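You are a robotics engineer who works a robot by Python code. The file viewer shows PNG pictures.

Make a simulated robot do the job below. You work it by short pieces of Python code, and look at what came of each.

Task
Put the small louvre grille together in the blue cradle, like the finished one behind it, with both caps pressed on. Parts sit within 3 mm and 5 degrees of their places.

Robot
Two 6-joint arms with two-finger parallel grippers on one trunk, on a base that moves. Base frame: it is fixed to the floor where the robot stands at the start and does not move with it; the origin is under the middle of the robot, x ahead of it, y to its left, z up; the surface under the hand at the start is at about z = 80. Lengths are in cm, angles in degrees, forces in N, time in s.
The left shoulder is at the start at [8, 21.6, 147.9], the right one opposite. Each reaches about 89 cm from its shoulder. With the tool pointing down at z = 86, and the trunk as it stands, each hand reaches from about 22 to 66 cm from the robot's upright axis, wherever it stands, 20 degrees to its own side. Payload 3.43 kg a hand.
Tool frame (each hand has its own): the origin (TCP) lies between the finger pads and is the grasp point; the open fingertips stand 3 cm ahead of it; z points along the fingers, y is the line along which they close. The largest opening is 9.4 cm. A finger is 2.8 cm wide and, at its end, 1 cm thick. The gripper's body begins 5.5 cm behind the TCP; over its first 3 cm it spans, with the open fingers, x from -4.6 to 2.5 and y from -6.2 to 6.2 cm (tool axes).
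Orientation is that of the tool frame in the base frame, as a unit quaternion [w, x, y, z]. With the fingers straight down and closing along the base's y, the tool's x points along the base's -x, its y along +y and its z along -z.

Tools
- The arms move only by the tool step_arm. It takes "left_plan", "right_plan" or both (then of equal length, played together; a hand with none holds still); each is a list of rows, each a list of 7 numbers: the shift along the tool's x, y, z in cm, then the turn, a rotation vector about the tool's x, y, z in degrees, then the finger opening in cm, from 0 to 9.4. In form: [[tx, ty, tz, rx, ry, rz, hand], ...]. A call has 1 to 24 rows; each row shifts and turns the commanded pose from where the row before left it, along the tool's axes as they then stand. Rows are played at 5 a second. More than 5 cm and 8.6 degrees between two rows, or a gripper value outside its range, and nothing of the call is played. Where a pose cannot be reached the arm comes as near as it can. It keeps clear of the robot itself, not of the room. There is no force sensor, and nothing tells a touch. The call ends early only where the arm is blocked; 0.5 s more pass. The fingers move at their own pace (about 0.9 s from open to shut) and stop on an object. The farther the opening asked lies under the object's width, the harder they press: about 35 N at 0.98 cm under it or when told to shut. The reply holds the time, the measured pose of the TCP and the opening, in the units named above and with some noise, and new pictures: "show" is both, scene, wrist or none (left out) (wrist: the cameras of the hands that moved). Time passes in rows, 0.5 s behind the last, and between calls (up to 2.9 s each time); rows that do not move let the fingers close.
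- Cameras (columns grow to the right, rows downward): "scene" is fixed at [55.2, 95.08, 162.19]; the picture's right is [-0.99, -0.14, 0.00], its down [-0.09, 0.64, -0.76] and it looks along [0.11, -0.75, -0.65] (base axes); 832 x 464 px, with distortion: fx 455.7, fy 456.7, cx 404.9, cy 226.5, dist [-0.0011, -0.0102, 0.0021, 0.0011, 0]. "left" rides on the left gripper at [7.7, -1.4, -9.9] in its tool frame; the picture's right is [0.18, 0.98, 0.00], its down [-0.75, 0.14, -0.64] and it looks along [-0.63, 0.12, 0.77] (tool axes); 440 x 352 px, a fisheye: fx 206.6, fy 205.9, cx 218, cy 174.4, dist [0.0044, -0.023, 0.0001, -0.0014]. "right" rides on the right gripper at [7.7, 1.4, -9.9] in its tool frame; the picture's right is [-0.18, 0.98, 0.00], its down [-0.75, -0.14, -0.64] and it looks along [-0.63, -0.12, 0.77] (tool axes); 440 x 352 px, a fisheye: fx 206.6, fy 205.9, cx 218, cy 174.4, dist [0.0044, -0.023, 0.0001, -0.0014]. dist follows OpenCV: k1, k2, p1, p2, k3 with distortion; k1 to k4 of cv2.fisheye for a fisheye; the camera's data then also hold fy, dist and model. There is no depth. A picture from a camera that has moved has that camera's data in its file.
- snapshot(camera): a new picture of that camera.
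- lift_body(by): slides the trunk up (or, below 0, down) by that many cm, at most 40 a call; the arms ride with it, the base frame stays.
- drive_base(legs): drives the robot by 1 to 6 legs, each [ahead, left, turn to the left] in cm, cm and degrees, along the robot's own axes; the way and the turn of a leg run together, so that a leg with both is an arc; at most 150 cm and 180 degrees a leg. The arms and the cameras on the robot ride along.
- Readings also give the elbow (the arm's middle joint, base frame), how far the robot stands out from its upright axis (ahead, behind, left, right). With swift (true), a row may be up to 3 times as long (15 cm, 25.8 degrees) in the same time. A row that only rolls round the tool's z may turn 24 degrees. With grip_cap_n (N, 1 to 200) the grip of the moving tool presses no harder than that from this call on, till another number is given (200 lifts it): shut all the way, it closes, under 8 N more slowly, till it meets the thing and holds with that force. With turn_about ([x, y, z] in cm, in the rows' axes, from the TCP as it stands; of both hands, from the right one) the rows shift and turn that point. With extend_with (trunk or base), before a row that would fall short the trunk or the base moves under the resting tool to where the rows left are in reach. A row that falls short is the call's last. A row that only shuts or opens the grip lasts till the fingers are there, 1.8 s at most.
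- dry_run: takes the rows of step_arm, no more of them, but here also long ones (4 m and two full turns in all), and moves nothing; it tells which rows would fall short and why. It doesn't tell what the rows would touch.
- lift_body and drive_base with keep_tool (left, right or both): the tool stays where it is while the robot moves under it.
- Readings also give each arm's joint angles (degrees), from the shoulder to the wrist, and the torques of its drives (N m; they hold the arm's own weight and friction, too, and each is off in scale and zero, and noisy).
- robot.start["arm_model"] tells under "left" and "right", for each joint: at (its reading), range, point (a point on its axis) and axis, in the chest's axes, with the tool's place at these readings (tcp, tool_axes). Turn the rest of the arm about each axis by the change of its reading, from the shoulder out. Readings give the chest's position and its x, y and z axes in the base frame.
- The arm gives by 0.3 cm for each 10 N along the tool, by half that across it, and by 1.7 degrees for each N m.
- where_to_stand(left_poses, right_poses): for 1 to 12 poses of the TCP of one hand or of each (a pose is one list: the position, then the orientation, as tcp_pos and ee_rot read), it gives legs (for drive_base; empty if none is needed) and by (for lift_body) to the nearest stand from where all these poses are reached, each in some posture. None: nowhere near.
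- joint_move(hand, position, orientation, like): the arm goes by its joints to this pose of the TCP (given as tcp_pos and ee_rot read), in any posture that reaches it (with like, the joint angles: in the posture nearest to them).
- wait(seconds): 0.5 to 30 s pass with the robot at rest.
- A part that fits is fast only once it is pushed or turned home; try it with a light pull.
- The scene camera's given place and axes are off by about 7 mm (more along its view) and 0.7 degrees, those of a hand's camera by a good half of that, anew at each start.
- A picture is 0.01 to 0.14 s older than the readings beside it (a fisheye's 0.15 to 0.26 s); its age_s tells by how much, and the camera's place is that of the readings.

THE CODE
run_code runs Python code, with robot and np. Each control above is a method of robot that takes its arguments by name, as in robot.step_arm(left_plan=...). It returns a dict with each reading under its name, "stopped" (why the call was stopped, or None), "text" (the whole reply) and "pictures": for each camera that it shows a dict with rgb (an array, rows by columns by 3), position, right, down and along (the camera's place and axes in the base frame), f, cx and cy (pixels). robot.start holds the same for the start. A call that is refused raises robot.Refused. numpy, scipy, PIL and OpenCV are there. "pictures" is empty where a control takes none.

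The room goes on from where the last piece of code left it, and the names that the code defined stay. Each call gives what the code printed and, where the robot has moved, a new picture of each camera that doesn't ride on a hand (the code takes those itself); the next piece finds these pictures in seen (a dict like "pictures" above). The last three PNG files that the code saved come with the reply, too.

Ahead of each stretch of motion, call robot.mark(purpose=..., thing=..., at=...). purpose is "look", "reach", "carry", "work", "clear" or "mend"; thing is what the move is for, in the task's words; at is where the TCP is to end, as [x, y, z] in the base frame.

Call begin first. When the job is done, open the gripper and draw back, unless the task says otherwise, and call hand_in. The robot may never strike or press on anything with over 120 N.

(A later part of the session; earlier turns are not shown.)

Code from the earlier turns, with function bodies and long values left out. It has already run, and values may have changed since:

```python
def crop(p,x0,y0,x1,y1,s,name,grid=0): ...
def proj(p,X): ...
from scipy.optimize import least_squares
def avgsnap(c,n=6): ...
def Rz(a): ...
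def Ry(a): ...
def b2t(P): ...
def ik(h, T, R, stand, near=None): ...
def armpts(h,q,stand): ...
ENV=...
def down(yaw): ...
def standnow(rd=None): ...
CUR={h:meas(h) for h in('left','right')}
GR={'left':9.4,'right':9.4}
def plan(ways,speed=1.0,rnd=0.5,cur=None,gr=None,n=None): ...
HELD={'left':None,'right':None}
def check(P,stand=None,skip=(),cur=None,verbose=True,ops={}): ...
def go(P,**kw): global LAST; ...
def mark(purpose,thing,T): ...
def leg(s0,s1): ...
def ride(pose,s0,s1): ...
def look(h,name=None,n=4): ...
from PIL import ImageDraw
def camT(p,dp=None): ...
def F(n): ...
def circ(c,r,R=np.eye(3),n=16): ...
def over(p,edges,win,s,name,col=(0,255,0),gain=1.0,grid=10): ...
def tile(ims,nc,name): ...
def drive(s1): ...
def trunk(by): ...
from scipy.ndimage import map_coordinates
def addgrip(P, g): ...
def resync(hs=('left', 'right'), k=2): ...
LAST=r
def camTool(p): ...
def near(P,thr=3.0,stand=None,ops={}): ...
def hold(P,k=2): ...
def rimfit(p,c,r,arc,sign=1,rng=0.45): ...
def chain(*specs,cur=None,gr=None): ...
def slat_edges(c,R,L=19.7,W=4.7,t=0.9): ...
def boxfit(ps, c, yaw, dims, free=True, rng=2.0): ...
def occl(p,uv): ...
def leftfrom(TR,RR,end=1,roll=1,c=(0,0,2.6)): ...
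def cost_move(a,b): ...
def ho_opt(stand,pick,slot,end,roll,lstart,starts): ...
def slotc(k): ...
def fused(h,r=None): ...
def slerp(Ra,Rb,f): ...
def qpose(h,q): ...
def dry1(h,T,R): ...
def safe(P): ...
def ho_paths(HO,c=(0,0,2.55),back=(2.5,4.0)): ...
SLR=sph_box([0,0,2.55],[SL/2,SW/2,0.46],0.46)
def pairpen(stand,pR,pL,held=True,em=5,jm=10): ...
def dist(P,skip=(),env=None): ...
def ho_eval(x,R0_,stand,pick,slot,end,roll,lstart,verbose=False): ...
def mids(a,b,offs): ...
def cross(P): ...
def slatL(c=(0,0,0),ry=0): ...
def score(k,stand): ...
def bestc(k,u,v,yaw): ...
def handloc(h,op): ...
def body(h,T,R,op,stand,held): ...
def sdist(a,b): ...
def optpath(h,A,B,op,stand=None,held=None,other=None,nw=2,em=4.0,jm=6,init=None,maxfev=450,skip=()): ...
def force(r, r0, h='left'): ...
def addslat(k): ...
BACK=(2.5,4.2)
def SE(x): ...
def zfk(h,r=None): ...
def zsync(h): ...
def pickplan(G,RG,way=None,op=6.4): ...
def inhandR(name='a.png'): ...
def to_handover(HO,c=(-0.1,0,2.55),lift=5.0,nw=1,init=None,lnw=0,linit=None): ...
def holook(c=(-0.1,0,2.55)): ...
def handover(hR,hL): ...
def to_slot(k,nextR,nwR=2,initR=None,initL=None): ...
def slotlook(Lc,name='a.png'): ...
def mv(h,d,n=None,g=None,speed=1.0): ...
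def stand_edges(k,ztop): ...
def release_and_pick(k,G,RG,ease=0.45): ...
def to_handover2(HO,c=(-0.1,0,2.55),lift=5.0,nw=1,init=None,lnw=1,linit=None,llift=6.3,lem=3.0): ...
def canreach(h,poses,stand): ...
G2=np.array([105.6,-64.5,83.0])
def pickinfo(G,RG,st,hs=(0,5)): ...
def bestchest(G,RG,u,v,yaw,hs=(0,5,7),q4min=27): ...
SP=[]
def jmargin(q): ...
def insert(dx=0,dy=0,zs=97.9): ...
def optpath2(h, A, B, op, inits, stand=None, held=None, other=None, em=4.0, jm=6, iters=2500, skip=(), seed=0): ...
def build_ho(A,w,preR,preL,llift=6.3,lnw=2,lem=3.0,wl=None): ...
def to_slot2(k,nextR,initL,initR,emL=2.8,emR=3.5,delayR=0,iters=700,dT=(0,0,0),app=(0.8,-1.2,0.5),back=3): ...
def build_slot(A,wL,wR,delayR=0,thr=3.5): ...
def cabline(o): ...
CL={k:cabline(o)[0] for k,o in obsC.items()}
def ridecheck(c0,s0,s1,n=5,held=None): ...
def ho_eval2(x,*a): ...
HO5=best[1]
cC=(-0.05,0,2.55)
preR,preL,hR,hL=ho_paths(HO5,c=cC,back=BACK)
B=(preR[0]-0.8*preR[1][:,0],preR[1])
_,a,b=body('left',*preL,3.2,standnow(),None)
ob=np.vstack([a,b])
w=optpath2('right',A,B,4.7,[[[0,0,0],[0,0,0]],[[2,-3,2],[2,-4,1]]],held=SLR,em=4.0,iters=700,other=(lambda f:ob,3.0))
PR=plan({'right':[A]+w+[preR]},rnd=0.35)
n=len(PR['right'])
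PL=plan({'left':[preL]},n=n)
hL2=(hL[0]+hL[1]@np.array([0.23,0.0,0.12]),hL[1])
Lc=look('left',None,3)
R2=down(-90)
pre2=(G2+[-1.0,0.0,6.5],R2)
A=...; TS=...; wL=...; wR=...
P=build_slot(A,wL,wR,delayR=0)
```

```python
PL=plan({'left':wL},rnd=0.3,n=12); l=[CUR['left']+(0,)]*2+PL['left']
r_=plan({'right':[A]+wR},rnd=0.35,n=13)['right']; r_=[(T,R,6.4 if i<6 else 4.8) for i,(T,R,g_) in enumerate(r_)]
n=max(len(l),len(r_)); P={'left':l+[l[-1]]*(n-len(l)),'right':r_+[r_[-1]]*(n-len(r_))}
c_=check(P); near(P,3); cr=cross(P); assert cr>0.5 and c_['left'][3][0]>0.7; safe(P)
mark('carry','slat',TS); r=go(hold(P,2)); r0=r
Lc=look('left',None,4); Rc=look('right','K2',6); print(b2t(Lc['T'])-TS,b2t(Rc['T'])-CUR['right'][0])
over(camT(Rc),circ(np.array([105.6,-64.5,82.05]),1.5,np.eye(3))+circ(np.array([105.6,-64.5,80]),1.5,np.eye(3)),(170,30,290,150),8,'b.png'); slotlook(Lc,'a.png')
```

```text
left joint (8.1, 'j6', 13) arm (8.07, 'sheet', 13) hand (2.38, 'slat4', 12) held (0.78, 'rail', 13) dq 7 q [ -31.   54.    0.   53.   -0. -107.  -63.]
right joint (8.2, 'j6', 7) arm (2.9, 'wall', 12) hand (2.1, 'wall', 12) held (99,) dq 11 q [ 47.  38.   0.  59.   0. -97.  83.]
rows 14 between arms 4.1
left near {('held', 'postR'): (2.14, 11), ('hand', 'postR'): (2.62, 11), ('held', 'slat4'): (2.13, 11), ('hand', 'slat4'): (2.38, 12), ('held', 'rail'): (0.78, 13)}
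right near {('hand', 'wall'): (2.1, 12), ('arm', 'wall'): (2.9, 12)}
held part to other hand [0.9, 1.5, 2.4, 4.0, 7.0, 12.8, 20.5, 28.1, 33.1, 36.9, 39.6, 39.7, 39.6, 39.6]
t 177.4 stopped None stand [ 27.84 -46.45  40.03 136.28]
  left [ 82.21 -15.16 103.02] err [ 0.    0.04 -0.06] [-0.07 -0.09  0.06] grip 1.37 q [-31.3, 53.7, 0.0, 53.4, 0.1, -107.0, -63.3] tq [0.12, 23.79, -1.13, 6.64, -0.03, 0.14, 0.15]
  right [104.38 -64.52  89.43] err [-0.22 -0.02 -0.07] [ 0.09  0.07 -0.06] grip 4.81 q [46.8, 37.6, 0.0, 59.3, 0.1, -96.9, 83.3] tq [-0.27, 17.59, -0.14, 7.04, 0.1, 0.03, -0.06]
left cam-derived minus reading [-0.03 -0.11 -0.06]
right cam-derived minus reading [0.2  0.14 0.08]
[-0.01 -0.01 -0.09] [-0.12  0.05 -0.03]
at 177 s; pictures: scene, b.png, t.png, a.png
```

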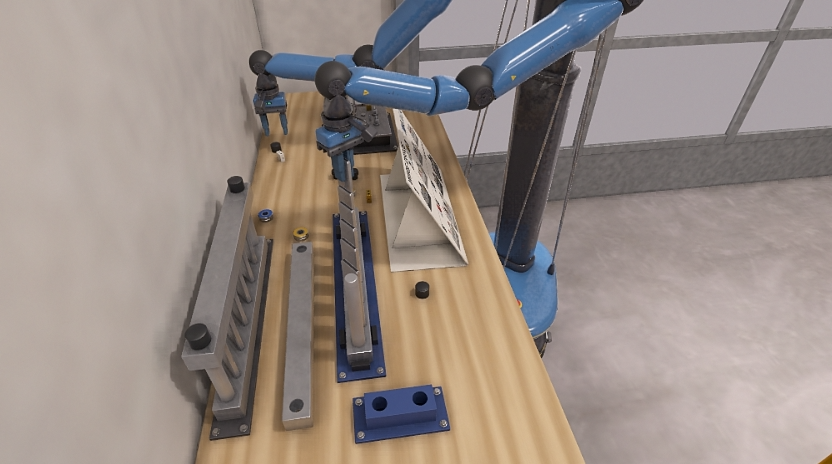

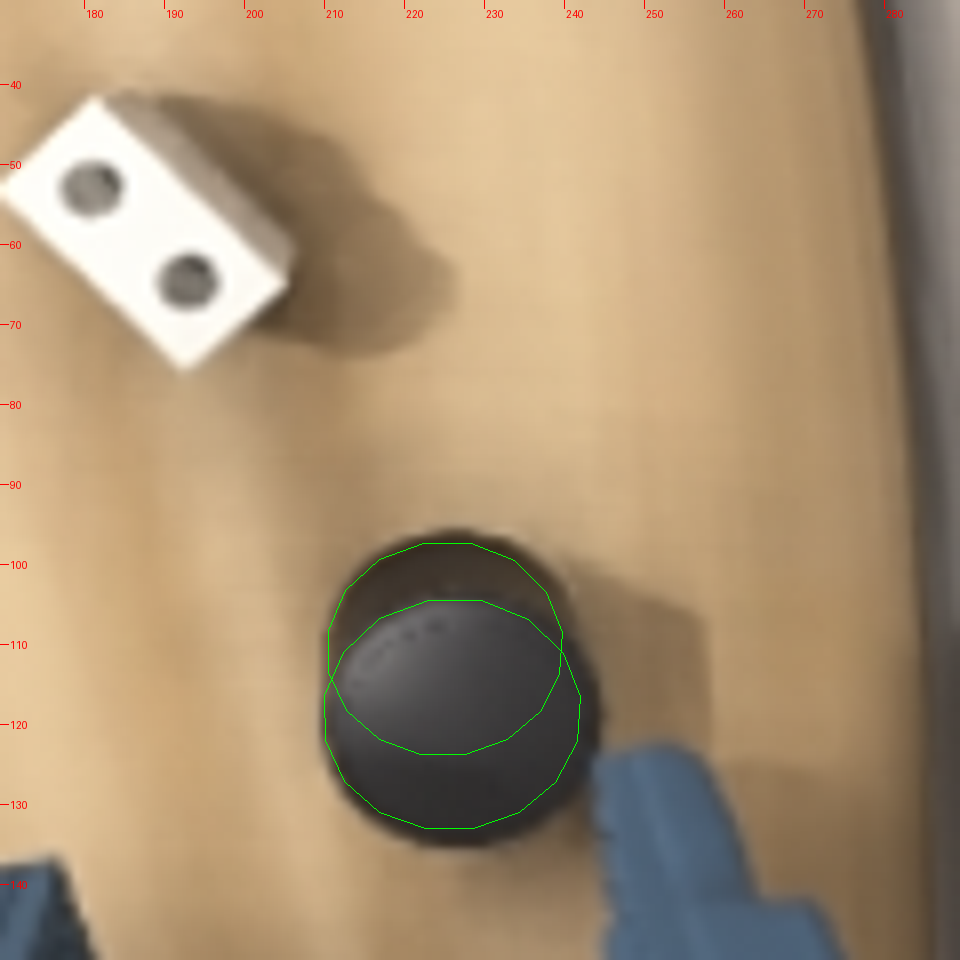

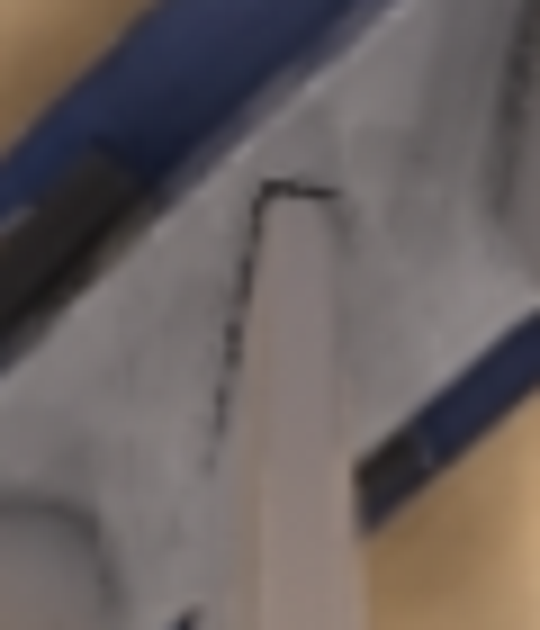

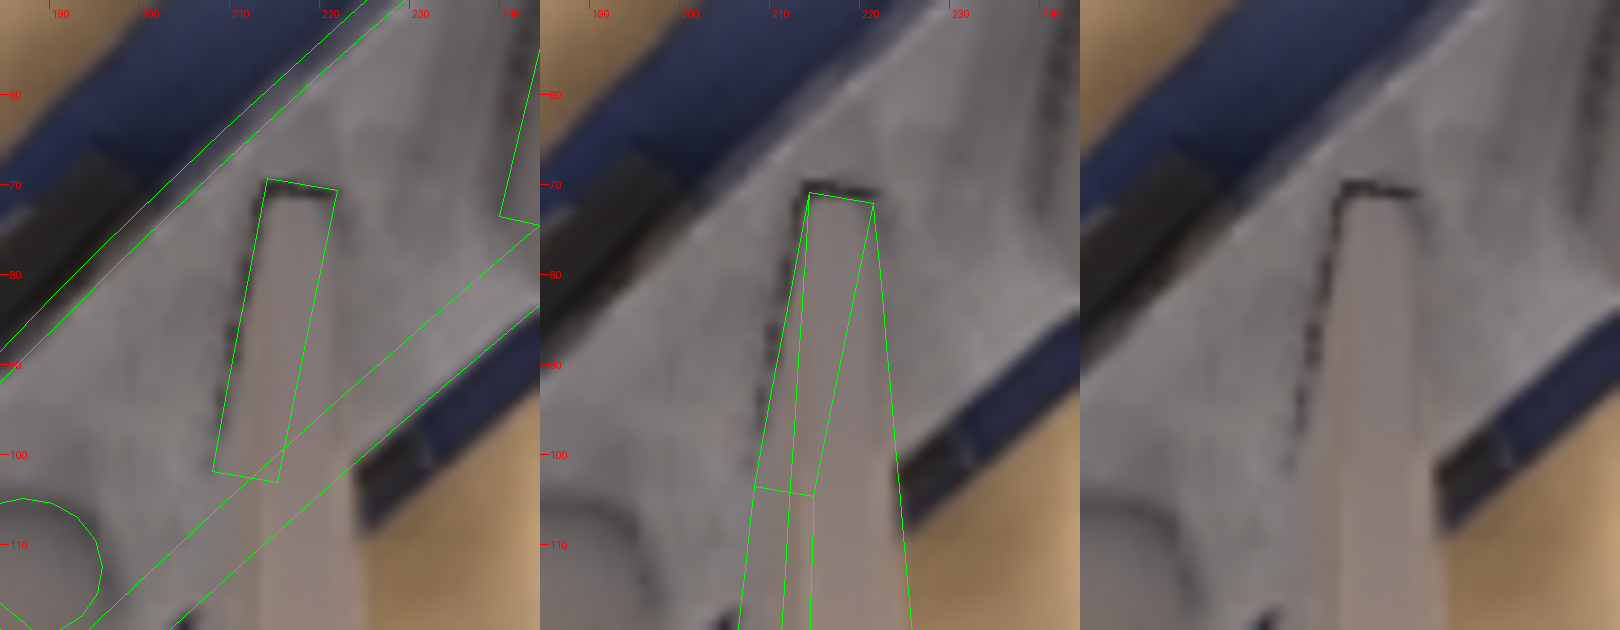

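```python
r=insert(-0.11,-0.07,zs=97.9)
```

```text
t 178.5 stopped None stand [ 27.83 -46.45  40.03 136.28]
  left [ 82.15 -15.24 101.26] err [-0.06  0.09 -0.12] [0.16 0.03 0.06] grip 1.37 q [-31.4, 53.1, 0.0, 51.6, -0.1, -104.6, -63.2] tq [0.53, 23.28, -1.22, 6.47, 0.23, 0.23, 0.12]
(np.float64(0.7), np.float64(0.8))
t 179.8 stopped None stand [ 27.63 -46.48  40.03 136.33]
  left [ 82.26 -15.3   98.47] err [0.05 0.03 0.57] [ 0.03 -0.16 -0.04] grip 1.37 q [-31.4, 52.6, 0.0, 47.1, 0.0, -99.6, -63.2] tq [-0.21, 16.96, -1.1, 3.65, 0.33, 0.59, 0.14]
(np.float64(9.7), np.float64(10.9)) z fk 98.29830070443268
left cam-derived minus reading [ 0.02 -0.08 -0.08]
[ 82.27 -15.34  98.43]
at 180 s; pictures: scene, b.png
```

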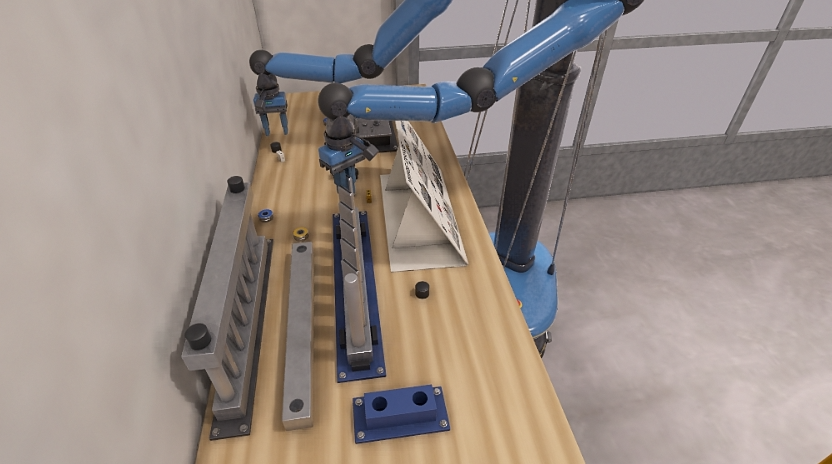

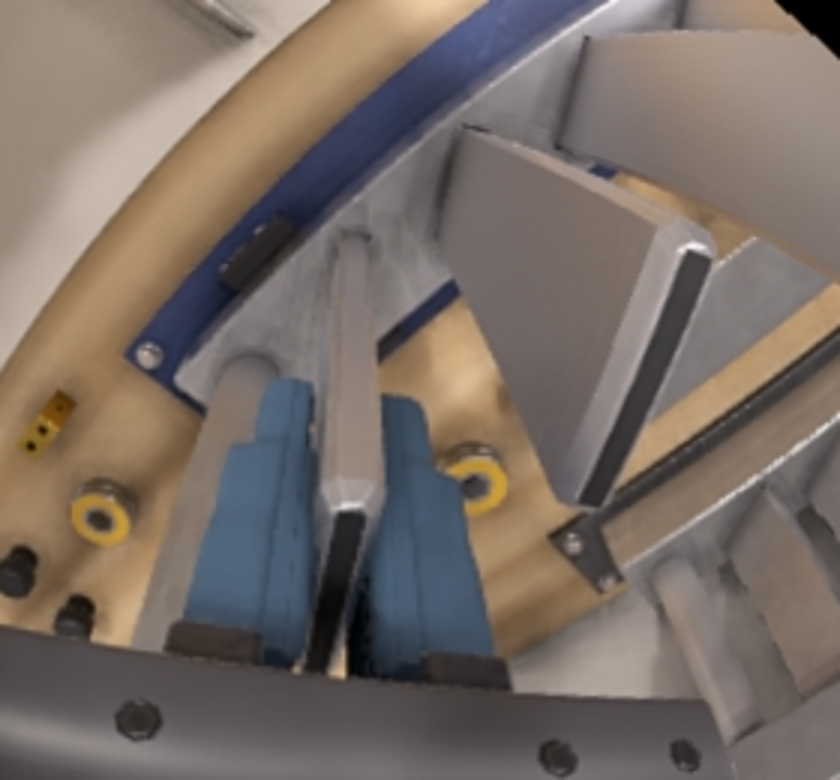

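```python
from scipy.spatial import ConvexHull
def hullpts(p,c,r,h,R=np.eye(3),n=90):
    a=np.linspace(0,2*np.pi,n,endpoint=False); o=np.c_[np.cos(a),np.sin(a),0*a]*r
    uv=proj(p,np.vstack([c+o@R.T,c+(o+[0,0,h])@R.T])); H=ConvexHull(uv); return uv[H.vertices],H.equations
def capfit(ps,c,r,h,free=('r','h'),rng=3.0,mask=None,show=None,R=np.eye(3)):
    x=np.r_[c,r,h]; x0=x.copy()
    for it in range(3):
        obs=[]
        for p in ps:
            G=p['rgb'].astype(float).mean(2); V,eq=hullpts(p,x[:3],x[3],x[4],R); m=V.mean(0); pts=[]
            for a in np.linspace(0,2*np.pi,60,endpoint=False):
                d=np.array([np.cos(a),np.sin(a)]); nd=eq[:,:2]@d; t=np.min(-(eq[nd>1e-6,:2]@m+eq[nd>1e-6,2])/nd[nd>1e-6])
                s=t+np.arange(-rng,rng+.01,0.1); y=np.gradient(map_coordinates(G,[m[1]+s*d[1],m[0]+s*d[0]],order=3,mode='nearest')); w=np.maximum(y-0.6*y.max(),0)
                if y.max()>1.2: pts.append(m+d*(w*s).sum()/w.sum())
            pts=np.array(pts)
            if mask is not None: pts=pts[mask(p,pts)]
            obs.append(pts)
        def res(y):
            o=[(pts@eq[:,:2].T+eq[:,2]).max(1) for p,pts in zip(ps,obs) for eq in [hullpts(p,y[:3],y[3],y[4],R)[1]]]
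            return np.r_[np.concatenate(o),(y[2]-x0[2])/(1.0 if 'z' in free else 0.002),(y[3]-x0[3])/(1.0 if 'r' in free else 0.002),(y[4]-x0[4])/(1.0 if 'h' in free else 0.002)]
        s=least_squares(res,x,loss='soft_l1',f_scale=0.3,diff_step=1e-4); x=s.x
    print('cap',x.round(2),'med res',np.median(np.abs(s.fun)).round(2),[len(o) for o in obs]); return x
p=F('K2'); x2=capfit([p],np.array([105.65,-64.5,80]),1.6,2.15)
over(p,circ(x2[:3]+[0,0,x2[4]],x2[3],np.eye(3))+circ(x2[:3],x2[3],np.eye(3)),(195,85,260,150),12,'a.png')
```

```text
cap [105.7  -64.5   80.     1.62   2.32] med res 0.11 [60]
at 180 s; pictures: a.png
```

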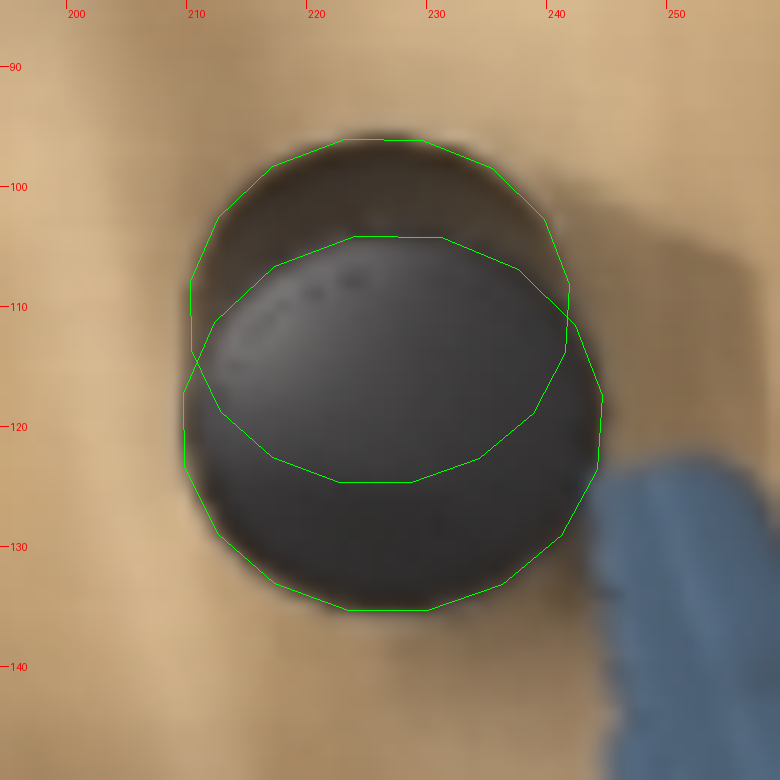

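```python
zsync('right'); G2=np.array([105.7+0.1,-64.5-0.03,83.3])
PR=chain(({'right':[(G2+[0,0,3.4],R2),(G2+[0,0,1.0],R2)]},dict(rnd=0.25,n=4)),({'right':[(G2,R2)]},dict(n=2)))['right']
T,R=CUR['left']; T=T+[0,0,0.5]
P={'left':[(T,R,0)]+[(T,R,3.2)]*(len(PR)-1),'right':PR}
check({'right':PR}); near({'right':PR},3); print([p[0].round(2).tolist() for p in PR]); safe(P)
mark('reach','cap',G2); r=go(addgrip(P,{'right':0})); HELD['left']=None; addslat(5)
Rc=look('right','K2b',4); Lc=look('left',None,2)
a=over(camTool(Rc),circ(np.array([0,0,1.0]),1.62,np.eye(3))+circ(np.array([0,0,3.3]),1.62,np.eye(3)),(160,90,280,220),6,'t.png'); b=crop(Lc,100,0,380,260,3,'t.png'); tile([b,a],2,'a.png')
```

```text
right z: read 89.58 fk 89.29 tracked 89.50
left joint (16.6, 'j6', 0) arm (5.47, 'sheet', 0) hand (0.97, 'postR', 0) held (-2.3, 'rail', 0) dq 1 q [-31.  53.   0.  46.  -0. -98. -63.]
right joint (13.6, 'j4', 5) arm (1.7, 'wall', 3) hand (0.4, 'table', 5) held (99,) dq 7 q [ 47.  44.   0.  36.   0. -80.  83.]
rows 6 between arms 27.6
right near {('hand', 'wall'): (0.9, 3), ('arm', 'wall'): (1.7, 3), ('hand', 'cap2'): (0.6, 3), ('hand', 'table'): (0.4, 5)}
[[104.86, -64.51, 88.85], [105.54, -64.52, 86.98], [105.79, -64.53, 84.99], [105.8, -64.53, 84.3], [105.8, -64.53, 83.8], [105.8, -64.53, 83.3]]
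t 182.4 stopped None stand [ 27.88 -46.55  40.03 136.28]
  left [ 82.19 -15.47  98.49] err [-0.02 -0.14  0.09] [ 0.03 -0.16 -0.04] grip 3.19 q [-31.5, 52.3, 0.0, 47.7, 0.0, -99.9, -63.1] tq [0.24, 22.26, -0.88, 6.67, 0.0, 0.1, 0.09]
  right [105.71 -64.64  83.24] err [-0.09 -0.11 -0.06] [ 0.09  0.07 -0.06] grip 3.18 q [46.7, 43.4, 0.0, 37.4, 0.1, -80.9, 83.4] tq [-0.21, 17.92, 0.11, 6.66, 0.07, 0.0, -0.03]
right cam-derived minus reading [0.14 0.28 0.08]
left cam-derived minus reading [ 0.03 -0.    0.02]
at 182 s; pictures: scene, t.png, a.png
```

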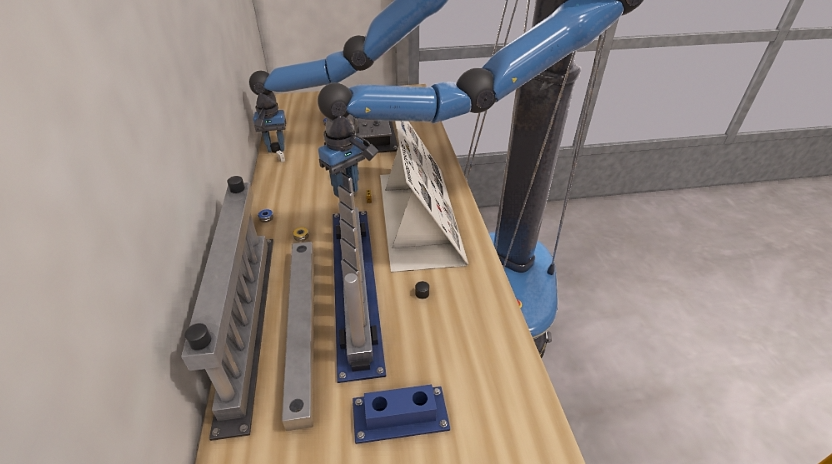

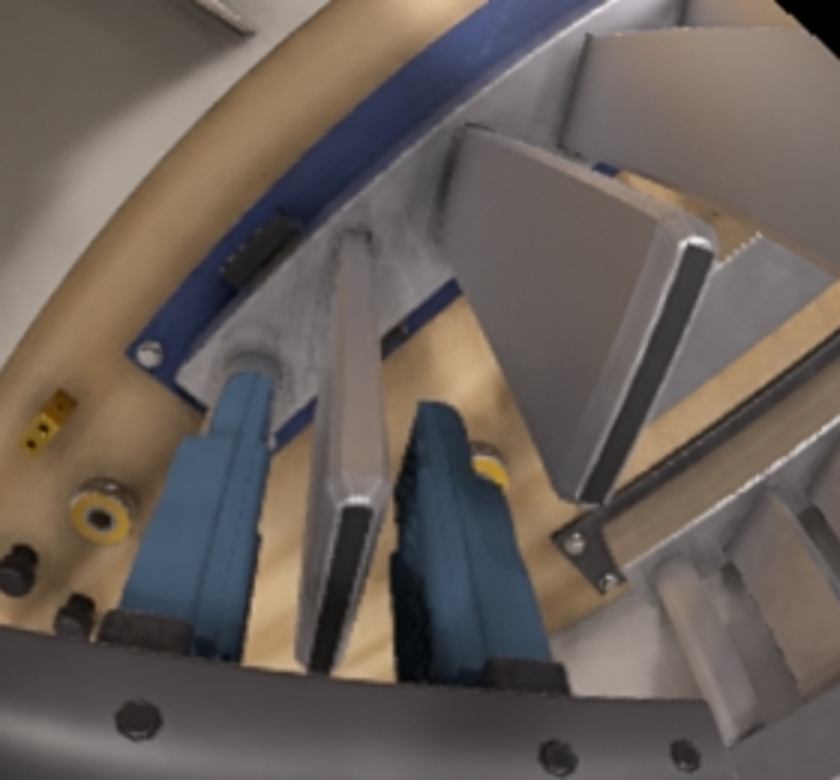

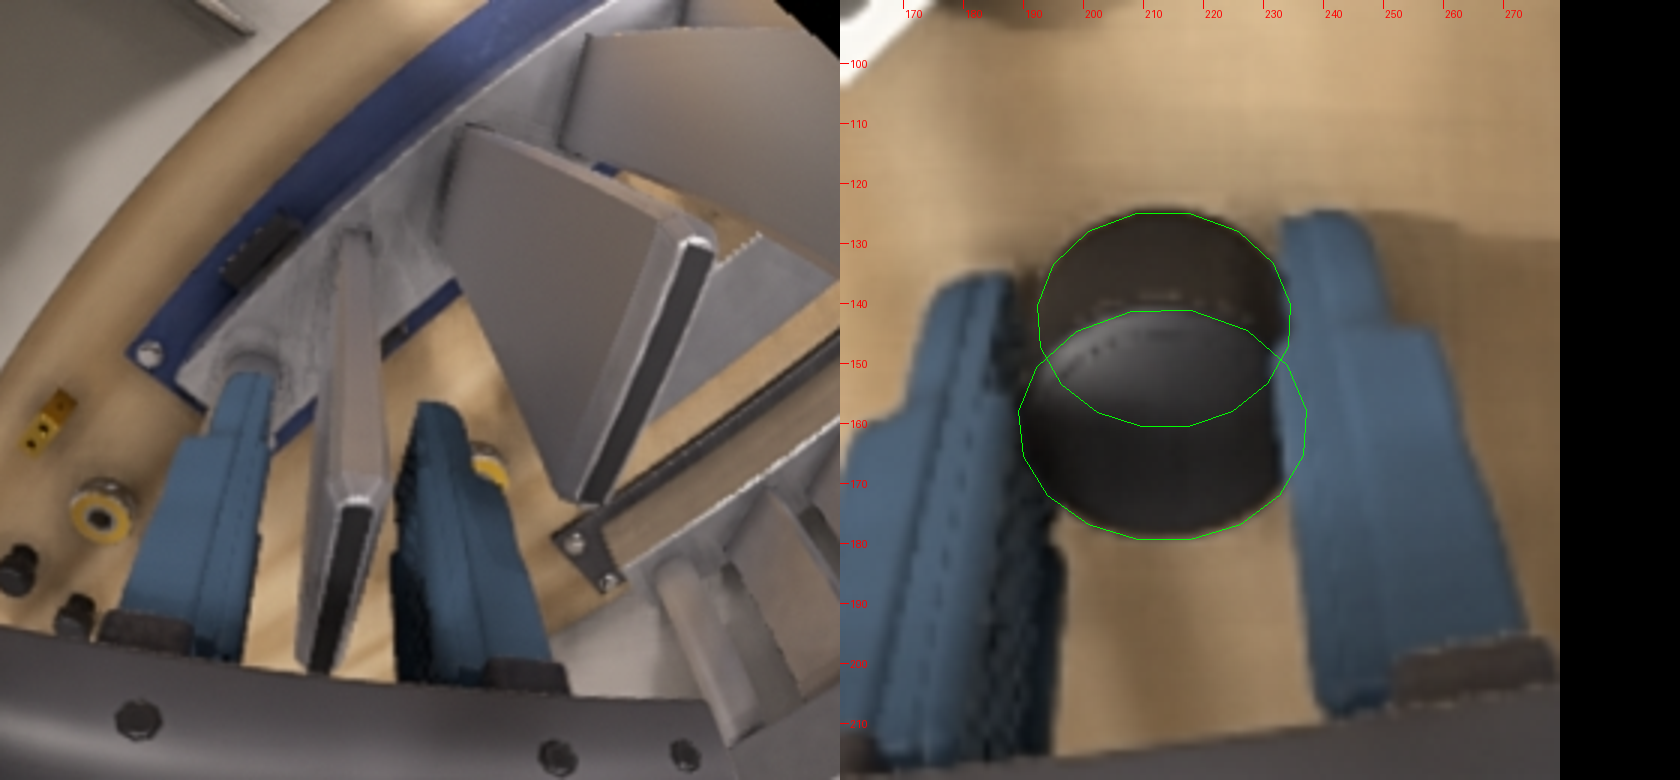

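```python
ENV.pop('cap2',None); CAPS=np.array([[0,0,2.15,1.7]]); HELD['right']=CAPS
print(ENV['toprail'],ENV['postL'],ENV['holder'])
GT=np.array([94.3,11,83.3]); RTp=down(-89)
def tilt(R,az,deg): return Rz(az)@Ry(-deg)@Rz(-az)@R     # fingers lean outward along azimuth az
print(tilt(down(0),0,20)[:,2])
for st_ in [(27.6,-1.5,0,136.3),(27.6,-5,0,136.3),(27.6,-8,0,136.3),(28.6,-8,5,136.3)]:
    o=[]
    for dz in (0,1.5,4,8):
        q,a,b=body('left',GT+[0,0,dz],RTp,7,st_,None); o.append((q[[0,3,5]].round().tolist(),dist(a),dist(b,('toprail','table'))))
    print(st_,o)
    s2=(st_[0]-4.5,)+st_[1:3]+(150.5,)
    print('   place',ik('left',np.array([82.1,-0.2,107.3]),down(-89.6),s2).round(),'cap1',ik('left',np.array([81.95,20.35,107.3]),down(-89.6),s2).round(),'cap2',ik('right',np.array([82.25,-20.7,107.3]),down(-89.6),s2).round(),'pick1',(lambda q,a,b:(q.round(),dist(a),dist(b,('cap1','table'))))(*body('left',np.array([66.78,5.52,83.3]),down(-89.6),4.8,s2,None)))
```

```text
(array([94.25, 10.95, 81.8 ]), array([ 2.95, 23.25,  1.8 ]), array([[1., 0., 0.],
       [0., 1., 0.],
       [0., 0., 1.]])) (array([81.95, 20.35, 91.5 ]), array([ 1.25,  1.25, 11.5 ]), array([[1., 0., 0.],
       [0., 1., 0.],
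       [0., 0., 1.]])) (array([75.5 , 33.85, 82.25]), array([6.5 , 2.45, 2.25]), array([[1., 0., 0.],
       [0., 1., 0.],
       [0., 0., 1.]]))
[ 0.34  0.   -0.94]
(27.6, -1.5, 0, 136.3) [([-9.0, 28.0, -76.0], (1.35, 'slat0'), (3.98, 'model')), ([-9.0, 35.0, -81.0], (1.98, 'slat0'), (3.98, 'model')), ([-9.0, 44.0, -88.0], (3.38, 'slat0'), (3.98, 'model')), ([-9.0, 53.0, -96.0], (5.24, 'postL'), (3.98, 'model'))]
   place [ -22.   34.    0.   72.   -0. -106.  -68.] cap1 [   0.   27.    0.   84.   -0. -111.  -90.] cap2 [  -3.   28.    0.   83.    0. -110.   92.] pick1 (array([-22.,   8.,   0.,  68.,  -0., -76., -67.]), (3.19, 'sheet'), (3.21, 'sheet'))
(27.6, -5, 0, 136.3) [([-5.0, 33.0, -78.0], (1.1, 'slat0'), (3.98, 'model')), ([-5.0, 39.0, -83.0], (1.81, 'slat0'), (3.98, 'model')), ([-5.0, 46.0, -89.0], (3.25, 'slat0'), (3.98, 'model')), ([-5.0, 54.0, -96.0], (5.43, 'slat1'), (3.98, 'model'))]
   place [ -18.   32.    0.   76.   -0. -108.  -71.] cap1 [   4.   27.    0.   83.    0. -111.  -94.] cap2 [  -7.   28.    0.   82.    0. -110.   96.] pick1 (array([-17.,   6.,   0.,  71.,  -0., -76., -72.]), (3.19, 'sheet'), (3.21, 'sheet'))
(27.6, -8, 0, 136.3) [([-2.0, 34.0, -79.0], (1.08, 'slat0'), (3.98, 'model')), ([-2.0, 40.0, -83.0], (1.8, 'slat0'), (3.98, 'model')), ([-2.0, 47.0, -89.0], (3.14, 'slat1'), (3.98, 'model')), ([-2.0, 55.0, -97.0], (5.21, 'slat1'), (3.98, 'model'))]
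   place [ -15.   30.    0.   78.   -0. -109.  -75.] cap1 [   8.   28.    0.   82.   -0. -110.  -97.] cap2 [ -10.   29.    0.   81.   -0. -110.   99.] pick1 (array([-13.,   4.,   0.,  72.,  -0., -77., -77.]), (3.19, 'sheet'), (3.21, 'sheet'))
(28.6, -8, 5, 136.3) [([-8.0, 25.0, -75.0], (1.83, 'slat0'), (3.98, 'model')), ([-8.0, 33.0, -80.0], (2.33, 'slat0'), (3.98, 'model')), ([-8.0, 42.0, -87.0], (3.64, 'slat0'), (3.98, 'model')), ([-8.0, 51.0, -95.0], (5.73, 'slat1'), (3.98, 'model'))]
   place [ -20.   32.    0.   75.   -0. -107.  -74.] cap1 [   2.   29.    0.   80.   -0. -109.  -96.] cap2 [  -4.   24.    0.   88.    0. -113.   99.] pick1 (array([-18.,   6.,   0.,  70.,  -0., -76., -76.]), (3.19, 'sheet'), (3.21, 'sheet'))
at 182 s; pictures: none, as the robot has not moved
```

```python
Sx=camT(avgsnap('scene',6))
def armover(p,h,q,st_,win,s,name):
    A=armpts(h,np.array(q),st_); im=crop(p,*win,s,name,10); d=ImageDraw.Draw(im)
    for x in A[10:]:
        uv=proj(p,x[:3]); rr=x[3]*p['f']/((x[:3]-p['position'])@p['along']); c=(uv-win[:2]+0.5)*s
        d.ellipse([c[0]-rr*s,c[1]-rr*s,c[0]+rr*s,c[1]+rr*s],outline=(0,255,0)); d.point(tuple(c),fill=(255,0,0))
    im.save(name); return im
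armover(Sx,'left',LAST['left_joint angles'],standnow(),(305,60,505,150),8,'a.png')
p,s=SP[4]; armover(p,'left',robot.start['left_joint angles'],s,(440,90,690,230),6,'b.png')
```

```text
at 182 s; pictures: a.png, b.png
```

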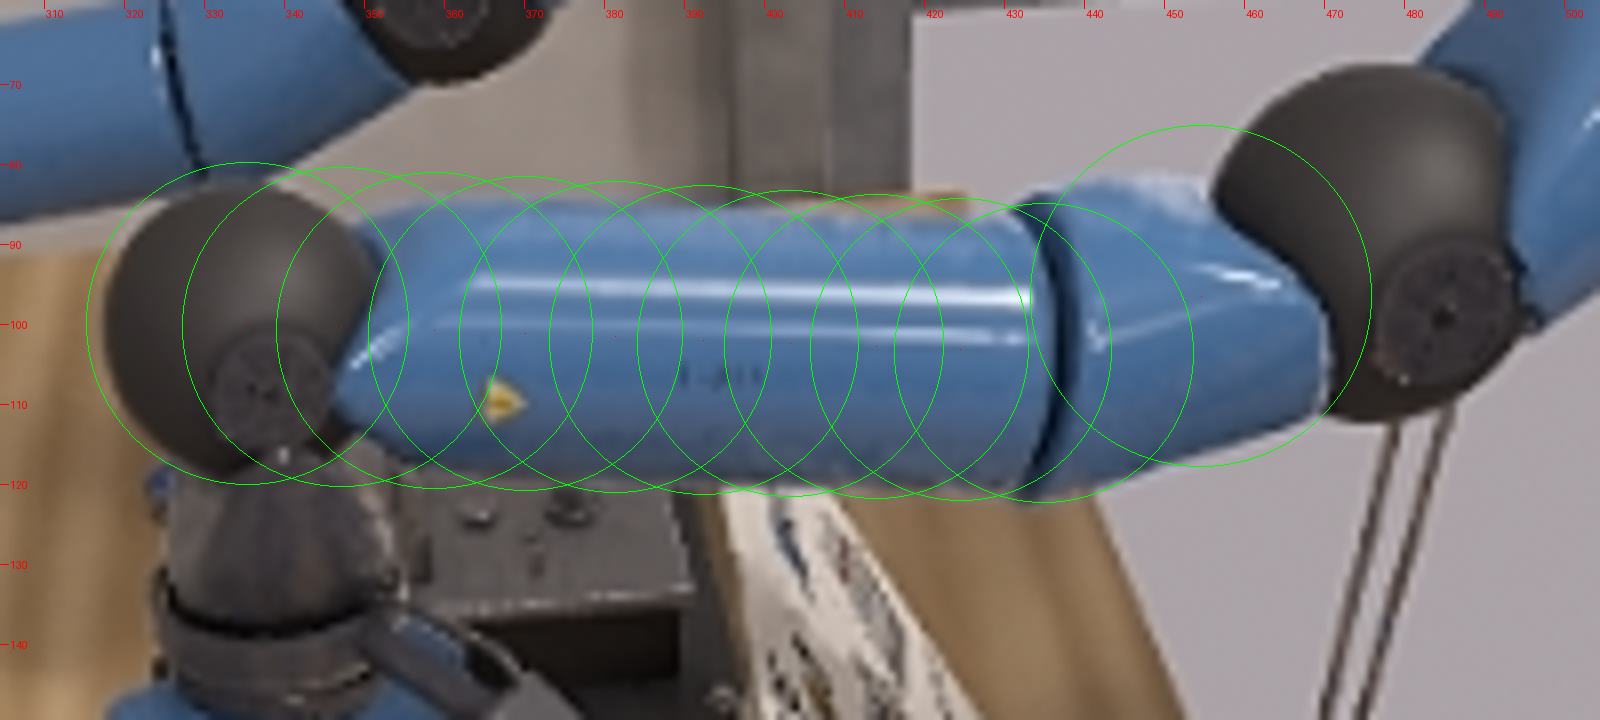

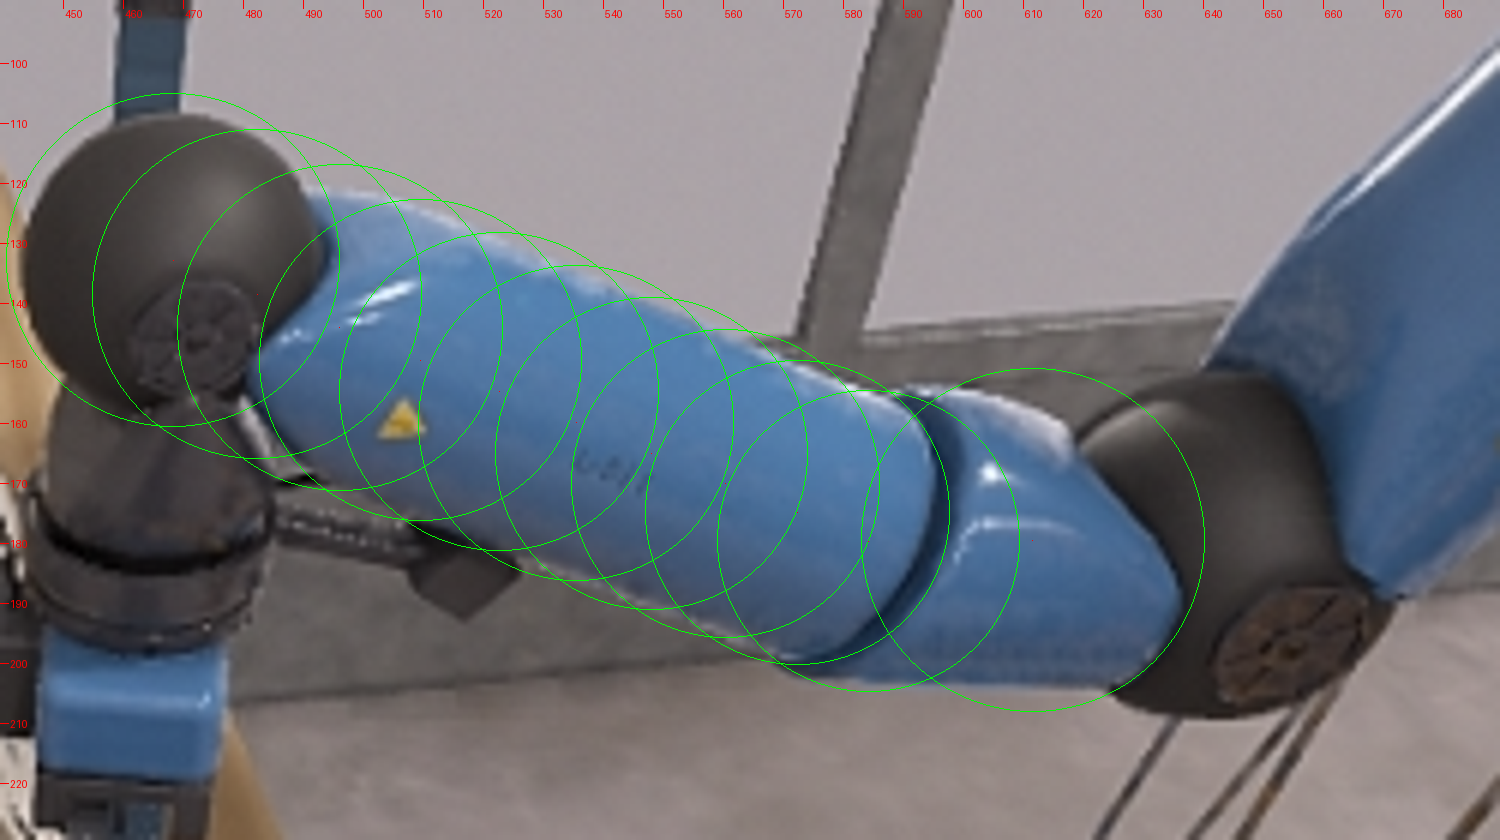

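```python
S_T=(28.5,-7,-10,143.3); S_P=(19.5,-7,-10,150.5)
for dz in (0,1.5,4,8):
    q,a,b=body('left',GT+[0,0,dz],RTp,7,S_T,None); print(q.round(),dist(a),dist(b,('toprail','table')))
print('place',ik('left',np.array([82.1,-0.2,107.3]),down(-89.6),S_P).round(),ik('left',np.array([82.1,-0.2,101]),down(-89.6),S_P).round(),'cap1',ik('left',np.array([81.95,20.35,107.3]),down(-89.6),S_P).round(),'cap2',ik('right',np.array([82.25,-20.7,104]),down(-89.6),S_P).round())
def arcstands(s0,lg,n):
    out=[]
    for f in np.linspace(0,1,n+1)[1:]:
        th=np.radians(lg[2]*f); V=np.array([[np.sin(th),-(1-np.cos(th))],[1-np.cos(th),np.sin(th)]])/th if abs(th)>1e-5 else np.eye(2)
        d=Rz(s0[2])[:2,:2]@V@(np.array(lg[:2])*f); out.append((s0[0]+d[0],s0[1]+d[1],s0[2]+lg[2]*f,s0[3]))
    return out
def arccheck(c0,s0,s1,n=8):
    for s in arcstands(s0,leg(s0,s1),n):
        o=[]
        for h in c0:
            T,R=ride(c0[h],s0,s); q,a,b=body(h,T,R,max(GR[h],3),s,HELD[h]); o.append((h[0],T.round(0).tolist(),dist(a),dist(b)))
        print(np.round(s[:3],1),'cable %.1f'%(45.7-s[0]-max((Rz(s[2])@CL[k][1])[0] for k in CL)),o)
s0=standnow(); T,R=CUR['left']; TR,RR=CUR['right']
PR=plan({'right':[(TR+[-0.3,0,3],RR),(TR+[-4,0.5,9],RR)]},n=4)['right']
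P={'left':[(T+[0,0,6.3*f],R,3.2) for f in (0.12,0.45,0.85,1.0)],'right':PR}; check(P); near(P,3); safe(P)
s1=s0[:3]+(S_T[3],); c1={h:ride(P[h][-1][:2],s0,s1) for h in P}; arccheck(c1,s1,S_T)
```

```text
[  8.  38.   0.  35.  -0. -72. -87.] (2.24, 'slat0') (3.98, 'model')
[  8.  36.   0.  41.  -0. -77. -87.] (2.9, 'slat0') (3.98, 'model')
[  8.  34.   0.  50.  -0. -83. -87.] (4.26, 'slat0') (3.98, 'model')
[  8.  32.   0.  60.  -0. -92. -87.] (6.56, 'slat1') (3.98, 'model')
place [  -4.   30.    0.   79.   -0. -109.  -75.] [ -4.  29.   0.  70.  -0. -98. -75.] cap1 [  18.   28.    0.   82.   -0. -110.  -98.] cap2 [-19.  43.   0.  50.   0. -93.  98.]
left joint (5.8, 'j6', 3) arm (5.99, 'sheet', 0) hand (1.03, 'slat5', 0) held (99,) dq 4 q [ -31.   54.    0.   55.   -0. -109.  -63.]
right joint (9.4, 'j6', 3) arm (1.94, 'wall', 0) hand (1.14, 'wall', 0) held (0.76, 'table', 0) dq 14 q [  46.   33.    0.   73.    0. -106.   84.]
rows 4 between arms 27.5
left near {('hand', 'postR'): (1.28, 0), ('hand', 'slat4'): (1.07, 0), ('hand', 'slat5'): (1.03, 0)}
right near {('hand', 'table'): (1.61, 0), ('hand', 'wall'): (1.14, 0), ('arm', 'wall'): (1.94, 0), ('held', 'table'): (0.76, 0)}
[ 26.1 -41.8  33.8] cable 5.0 [('l', [83.0, -17.0, 112.0], (15.13, 'sheet'), (5.8, 'postR')), ('r', [98.0, -67.0, 99.0], (9.87, 'wall'), (8.93, 'wall'))]
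[ 24.8 -36.8  27.5] cable 7.2 [('l', [85.0, -18.0, 112.0], (14.79, 'sheet'), (5.72, 'postR')), ('r', [93.0, -70.0, 99.0], (12.78, 'sheet'), (11.79, 'motor'))]
[ 24.  -31.8  21.3] cable 8.9 [('l', [85.0, -20.0, 112.0], (14.49, 'sheet'), (5.72, 'postR')), ('r', [88.0, -72.0, 99.0], (13.2, 'sheet'), (9.3, 'wpins'))]
[ 23.8 -26.7  15. ] cable 10.3 [('l', [86.0, -21.0, 112.0], (14.24, 'sheet'), (5.75, 'postR')), ('r', [83.0, -74.0, 99.0], (13.95, 'sheet'), (6.3, 'wpins'))]
[ 24.2 -21.6   8.8] cable 9.2 [('l', [87.0, -23.0, 112.0], (14.08, 'sheet'), (5.85, 'postR')), ('r', [78.0, -75.0, 99.0], (14.97, 'sheet'), (4.97, 'wpins'))]
[ 25.1 -16.6   2.5] cable 7.5 [('l', [87.0, -25.0, 112.0], (14.01, 'sheet'), (6.26, 'postR')), ('r', [73.0, -75.0, 99.0], (15.89, 'sheet'), (4.97, 'wpins'))]
[ 26.5 -11.7  -3.7] cable 5.5 [('l', [87.0, -27.0, 112.0], (13.92, 'sheet'), (6.97, 'postR')), ('r', [68.0, -75.0, 99.0], (17.0, 'sheet'), (5.01, 'wpins'))]
[ 28.5  -7.  -10. ] cable 3.1 [('l', [87.0, -29.0, 112.0], (13.74, 'sheet'), (7.92, 'postR')), ('r', [63.0, -75.0, 99.0], (18.23, 'sheet'), (6.94, 'wpins'))]
at 182 s; pictures: scene
```

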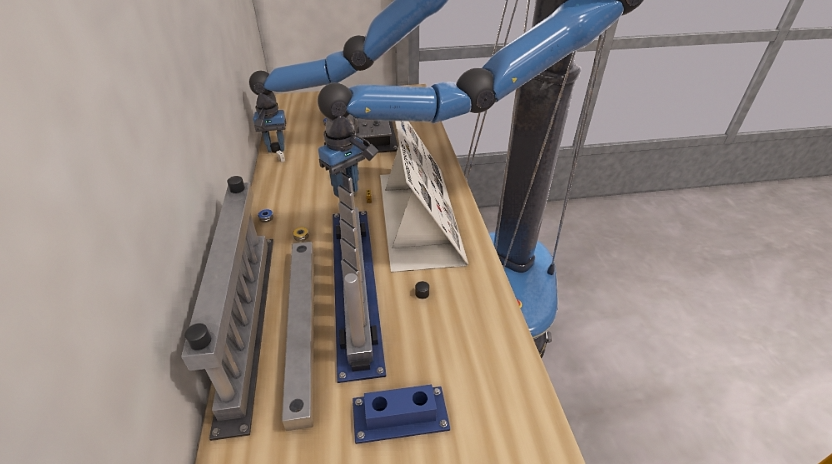

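```python
S_T=(28.5,-7,-10,144.0)
mark('clear','slat',P['left'][-1][0]); r=go(P); assert not r['stopped']
mark('reach','top rail',GT); r=trunk(S_T[3]-standnow()[3]); assert not r['stopped']
Lc=look('left','G1',4)
r=drive(S_T); print(r['stopped'])
Lc2=look('left','G2',4); Rc=look('right',None,3)
a=over(camTool(Rc),circ(np.array([0,0,1.0]),1.62,np.eye(3))+circ(np.array([0,0,3.3]),1.62,np.eye(3)),(160,90,280,220),6,'t.png')
tile([crop(Lc,60,0,380,260,3,'t.png'),a],2,'a.png')
```

```text
t 183.7 stopped None stand [ 27.92 -46.55  40.03 136.28]
  left [ 82.21 -15.37 104.72] err [-0.   -0.04  0.02] [ 0.03 -0.16 -0.04] grip 3.19 q [-31.4, 54.5, 0.0, 54.9, 0.0, -109.3, -63.2] tq [0.19, 23.13, -0.93, 6.48, -0.04, 0.14, 0.11]
  right [101.65 -64.18  92.19] err [-0.15 -0.15 -0.11] [ 0.09  0.07 -0.06] grip 3.18 q [46.7, 32.6, 0.0, 73.0, 0.1, -105.7, 83.5] tq [-0.55, 15.89, -0.01, 7.62, 0.1, -0.06, -0.03]
t 185.2 stopped None stand [ 27.78 -46.43  40.03 143.8 ]
  left [ 82.16 -15.36 112.41] err [ 0.09 -0.15  0.19] [ 0.03 -0.16 -0.04] grip 3.19 q [-31.4, 54.6, 0.0, 54.9, 0.0, -109.4, -63.2] tq [0.07, 23.09, -1.05, 6.98, -0.01, 0.0, 0.07]
  right [101.51 -64.1   99.99] err [-0.15 -0.2   0.17] [ 0.09  0.07 -0.06] grip 3.18 q [46.6, 32.7, 0.0, 73.2, 0.1, -106.0, 83.5] tq [0.15, 16.42, -0.03, 7.32, 0.12, -0.03, -0.1]
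left cam-derived minus reading [ 0.12 -0.03 -0.09]
t 188.3 stopped None stand [ 28.22  -7.06  -9.04 143.76]
  left [ 87.38 -27.77 112.42] err [ 0.01 -0.15  0.24] [-0.04 -0.16  0.1 ] grip 3.19 q [-31.4, 54.6, 0.0, 54.9, 0.0, -109.4, -63.2] tq [0.48, 22.3, -0.95, 6.77, 0.07, 0.14, 0.1]
  right [ 63.31 -74.36 100.04] err [-0.11 -0.03  0.26] [ 0.    0.   -0.12] grip 3.18 q [46.6, 32.7, 0.0, 73.3, 0.1, -106.0, 83.5] tq [-0.17, 16.32, 0.08, 7.1, 0.08, 0.07, -0.08]
None
left cam-derived minus reading [-0.02  0.07  0.11]
right cam-derived minus reading [0.12 0.05 0.15]
at 188 s; pictures: scene, t.png, a.png
```

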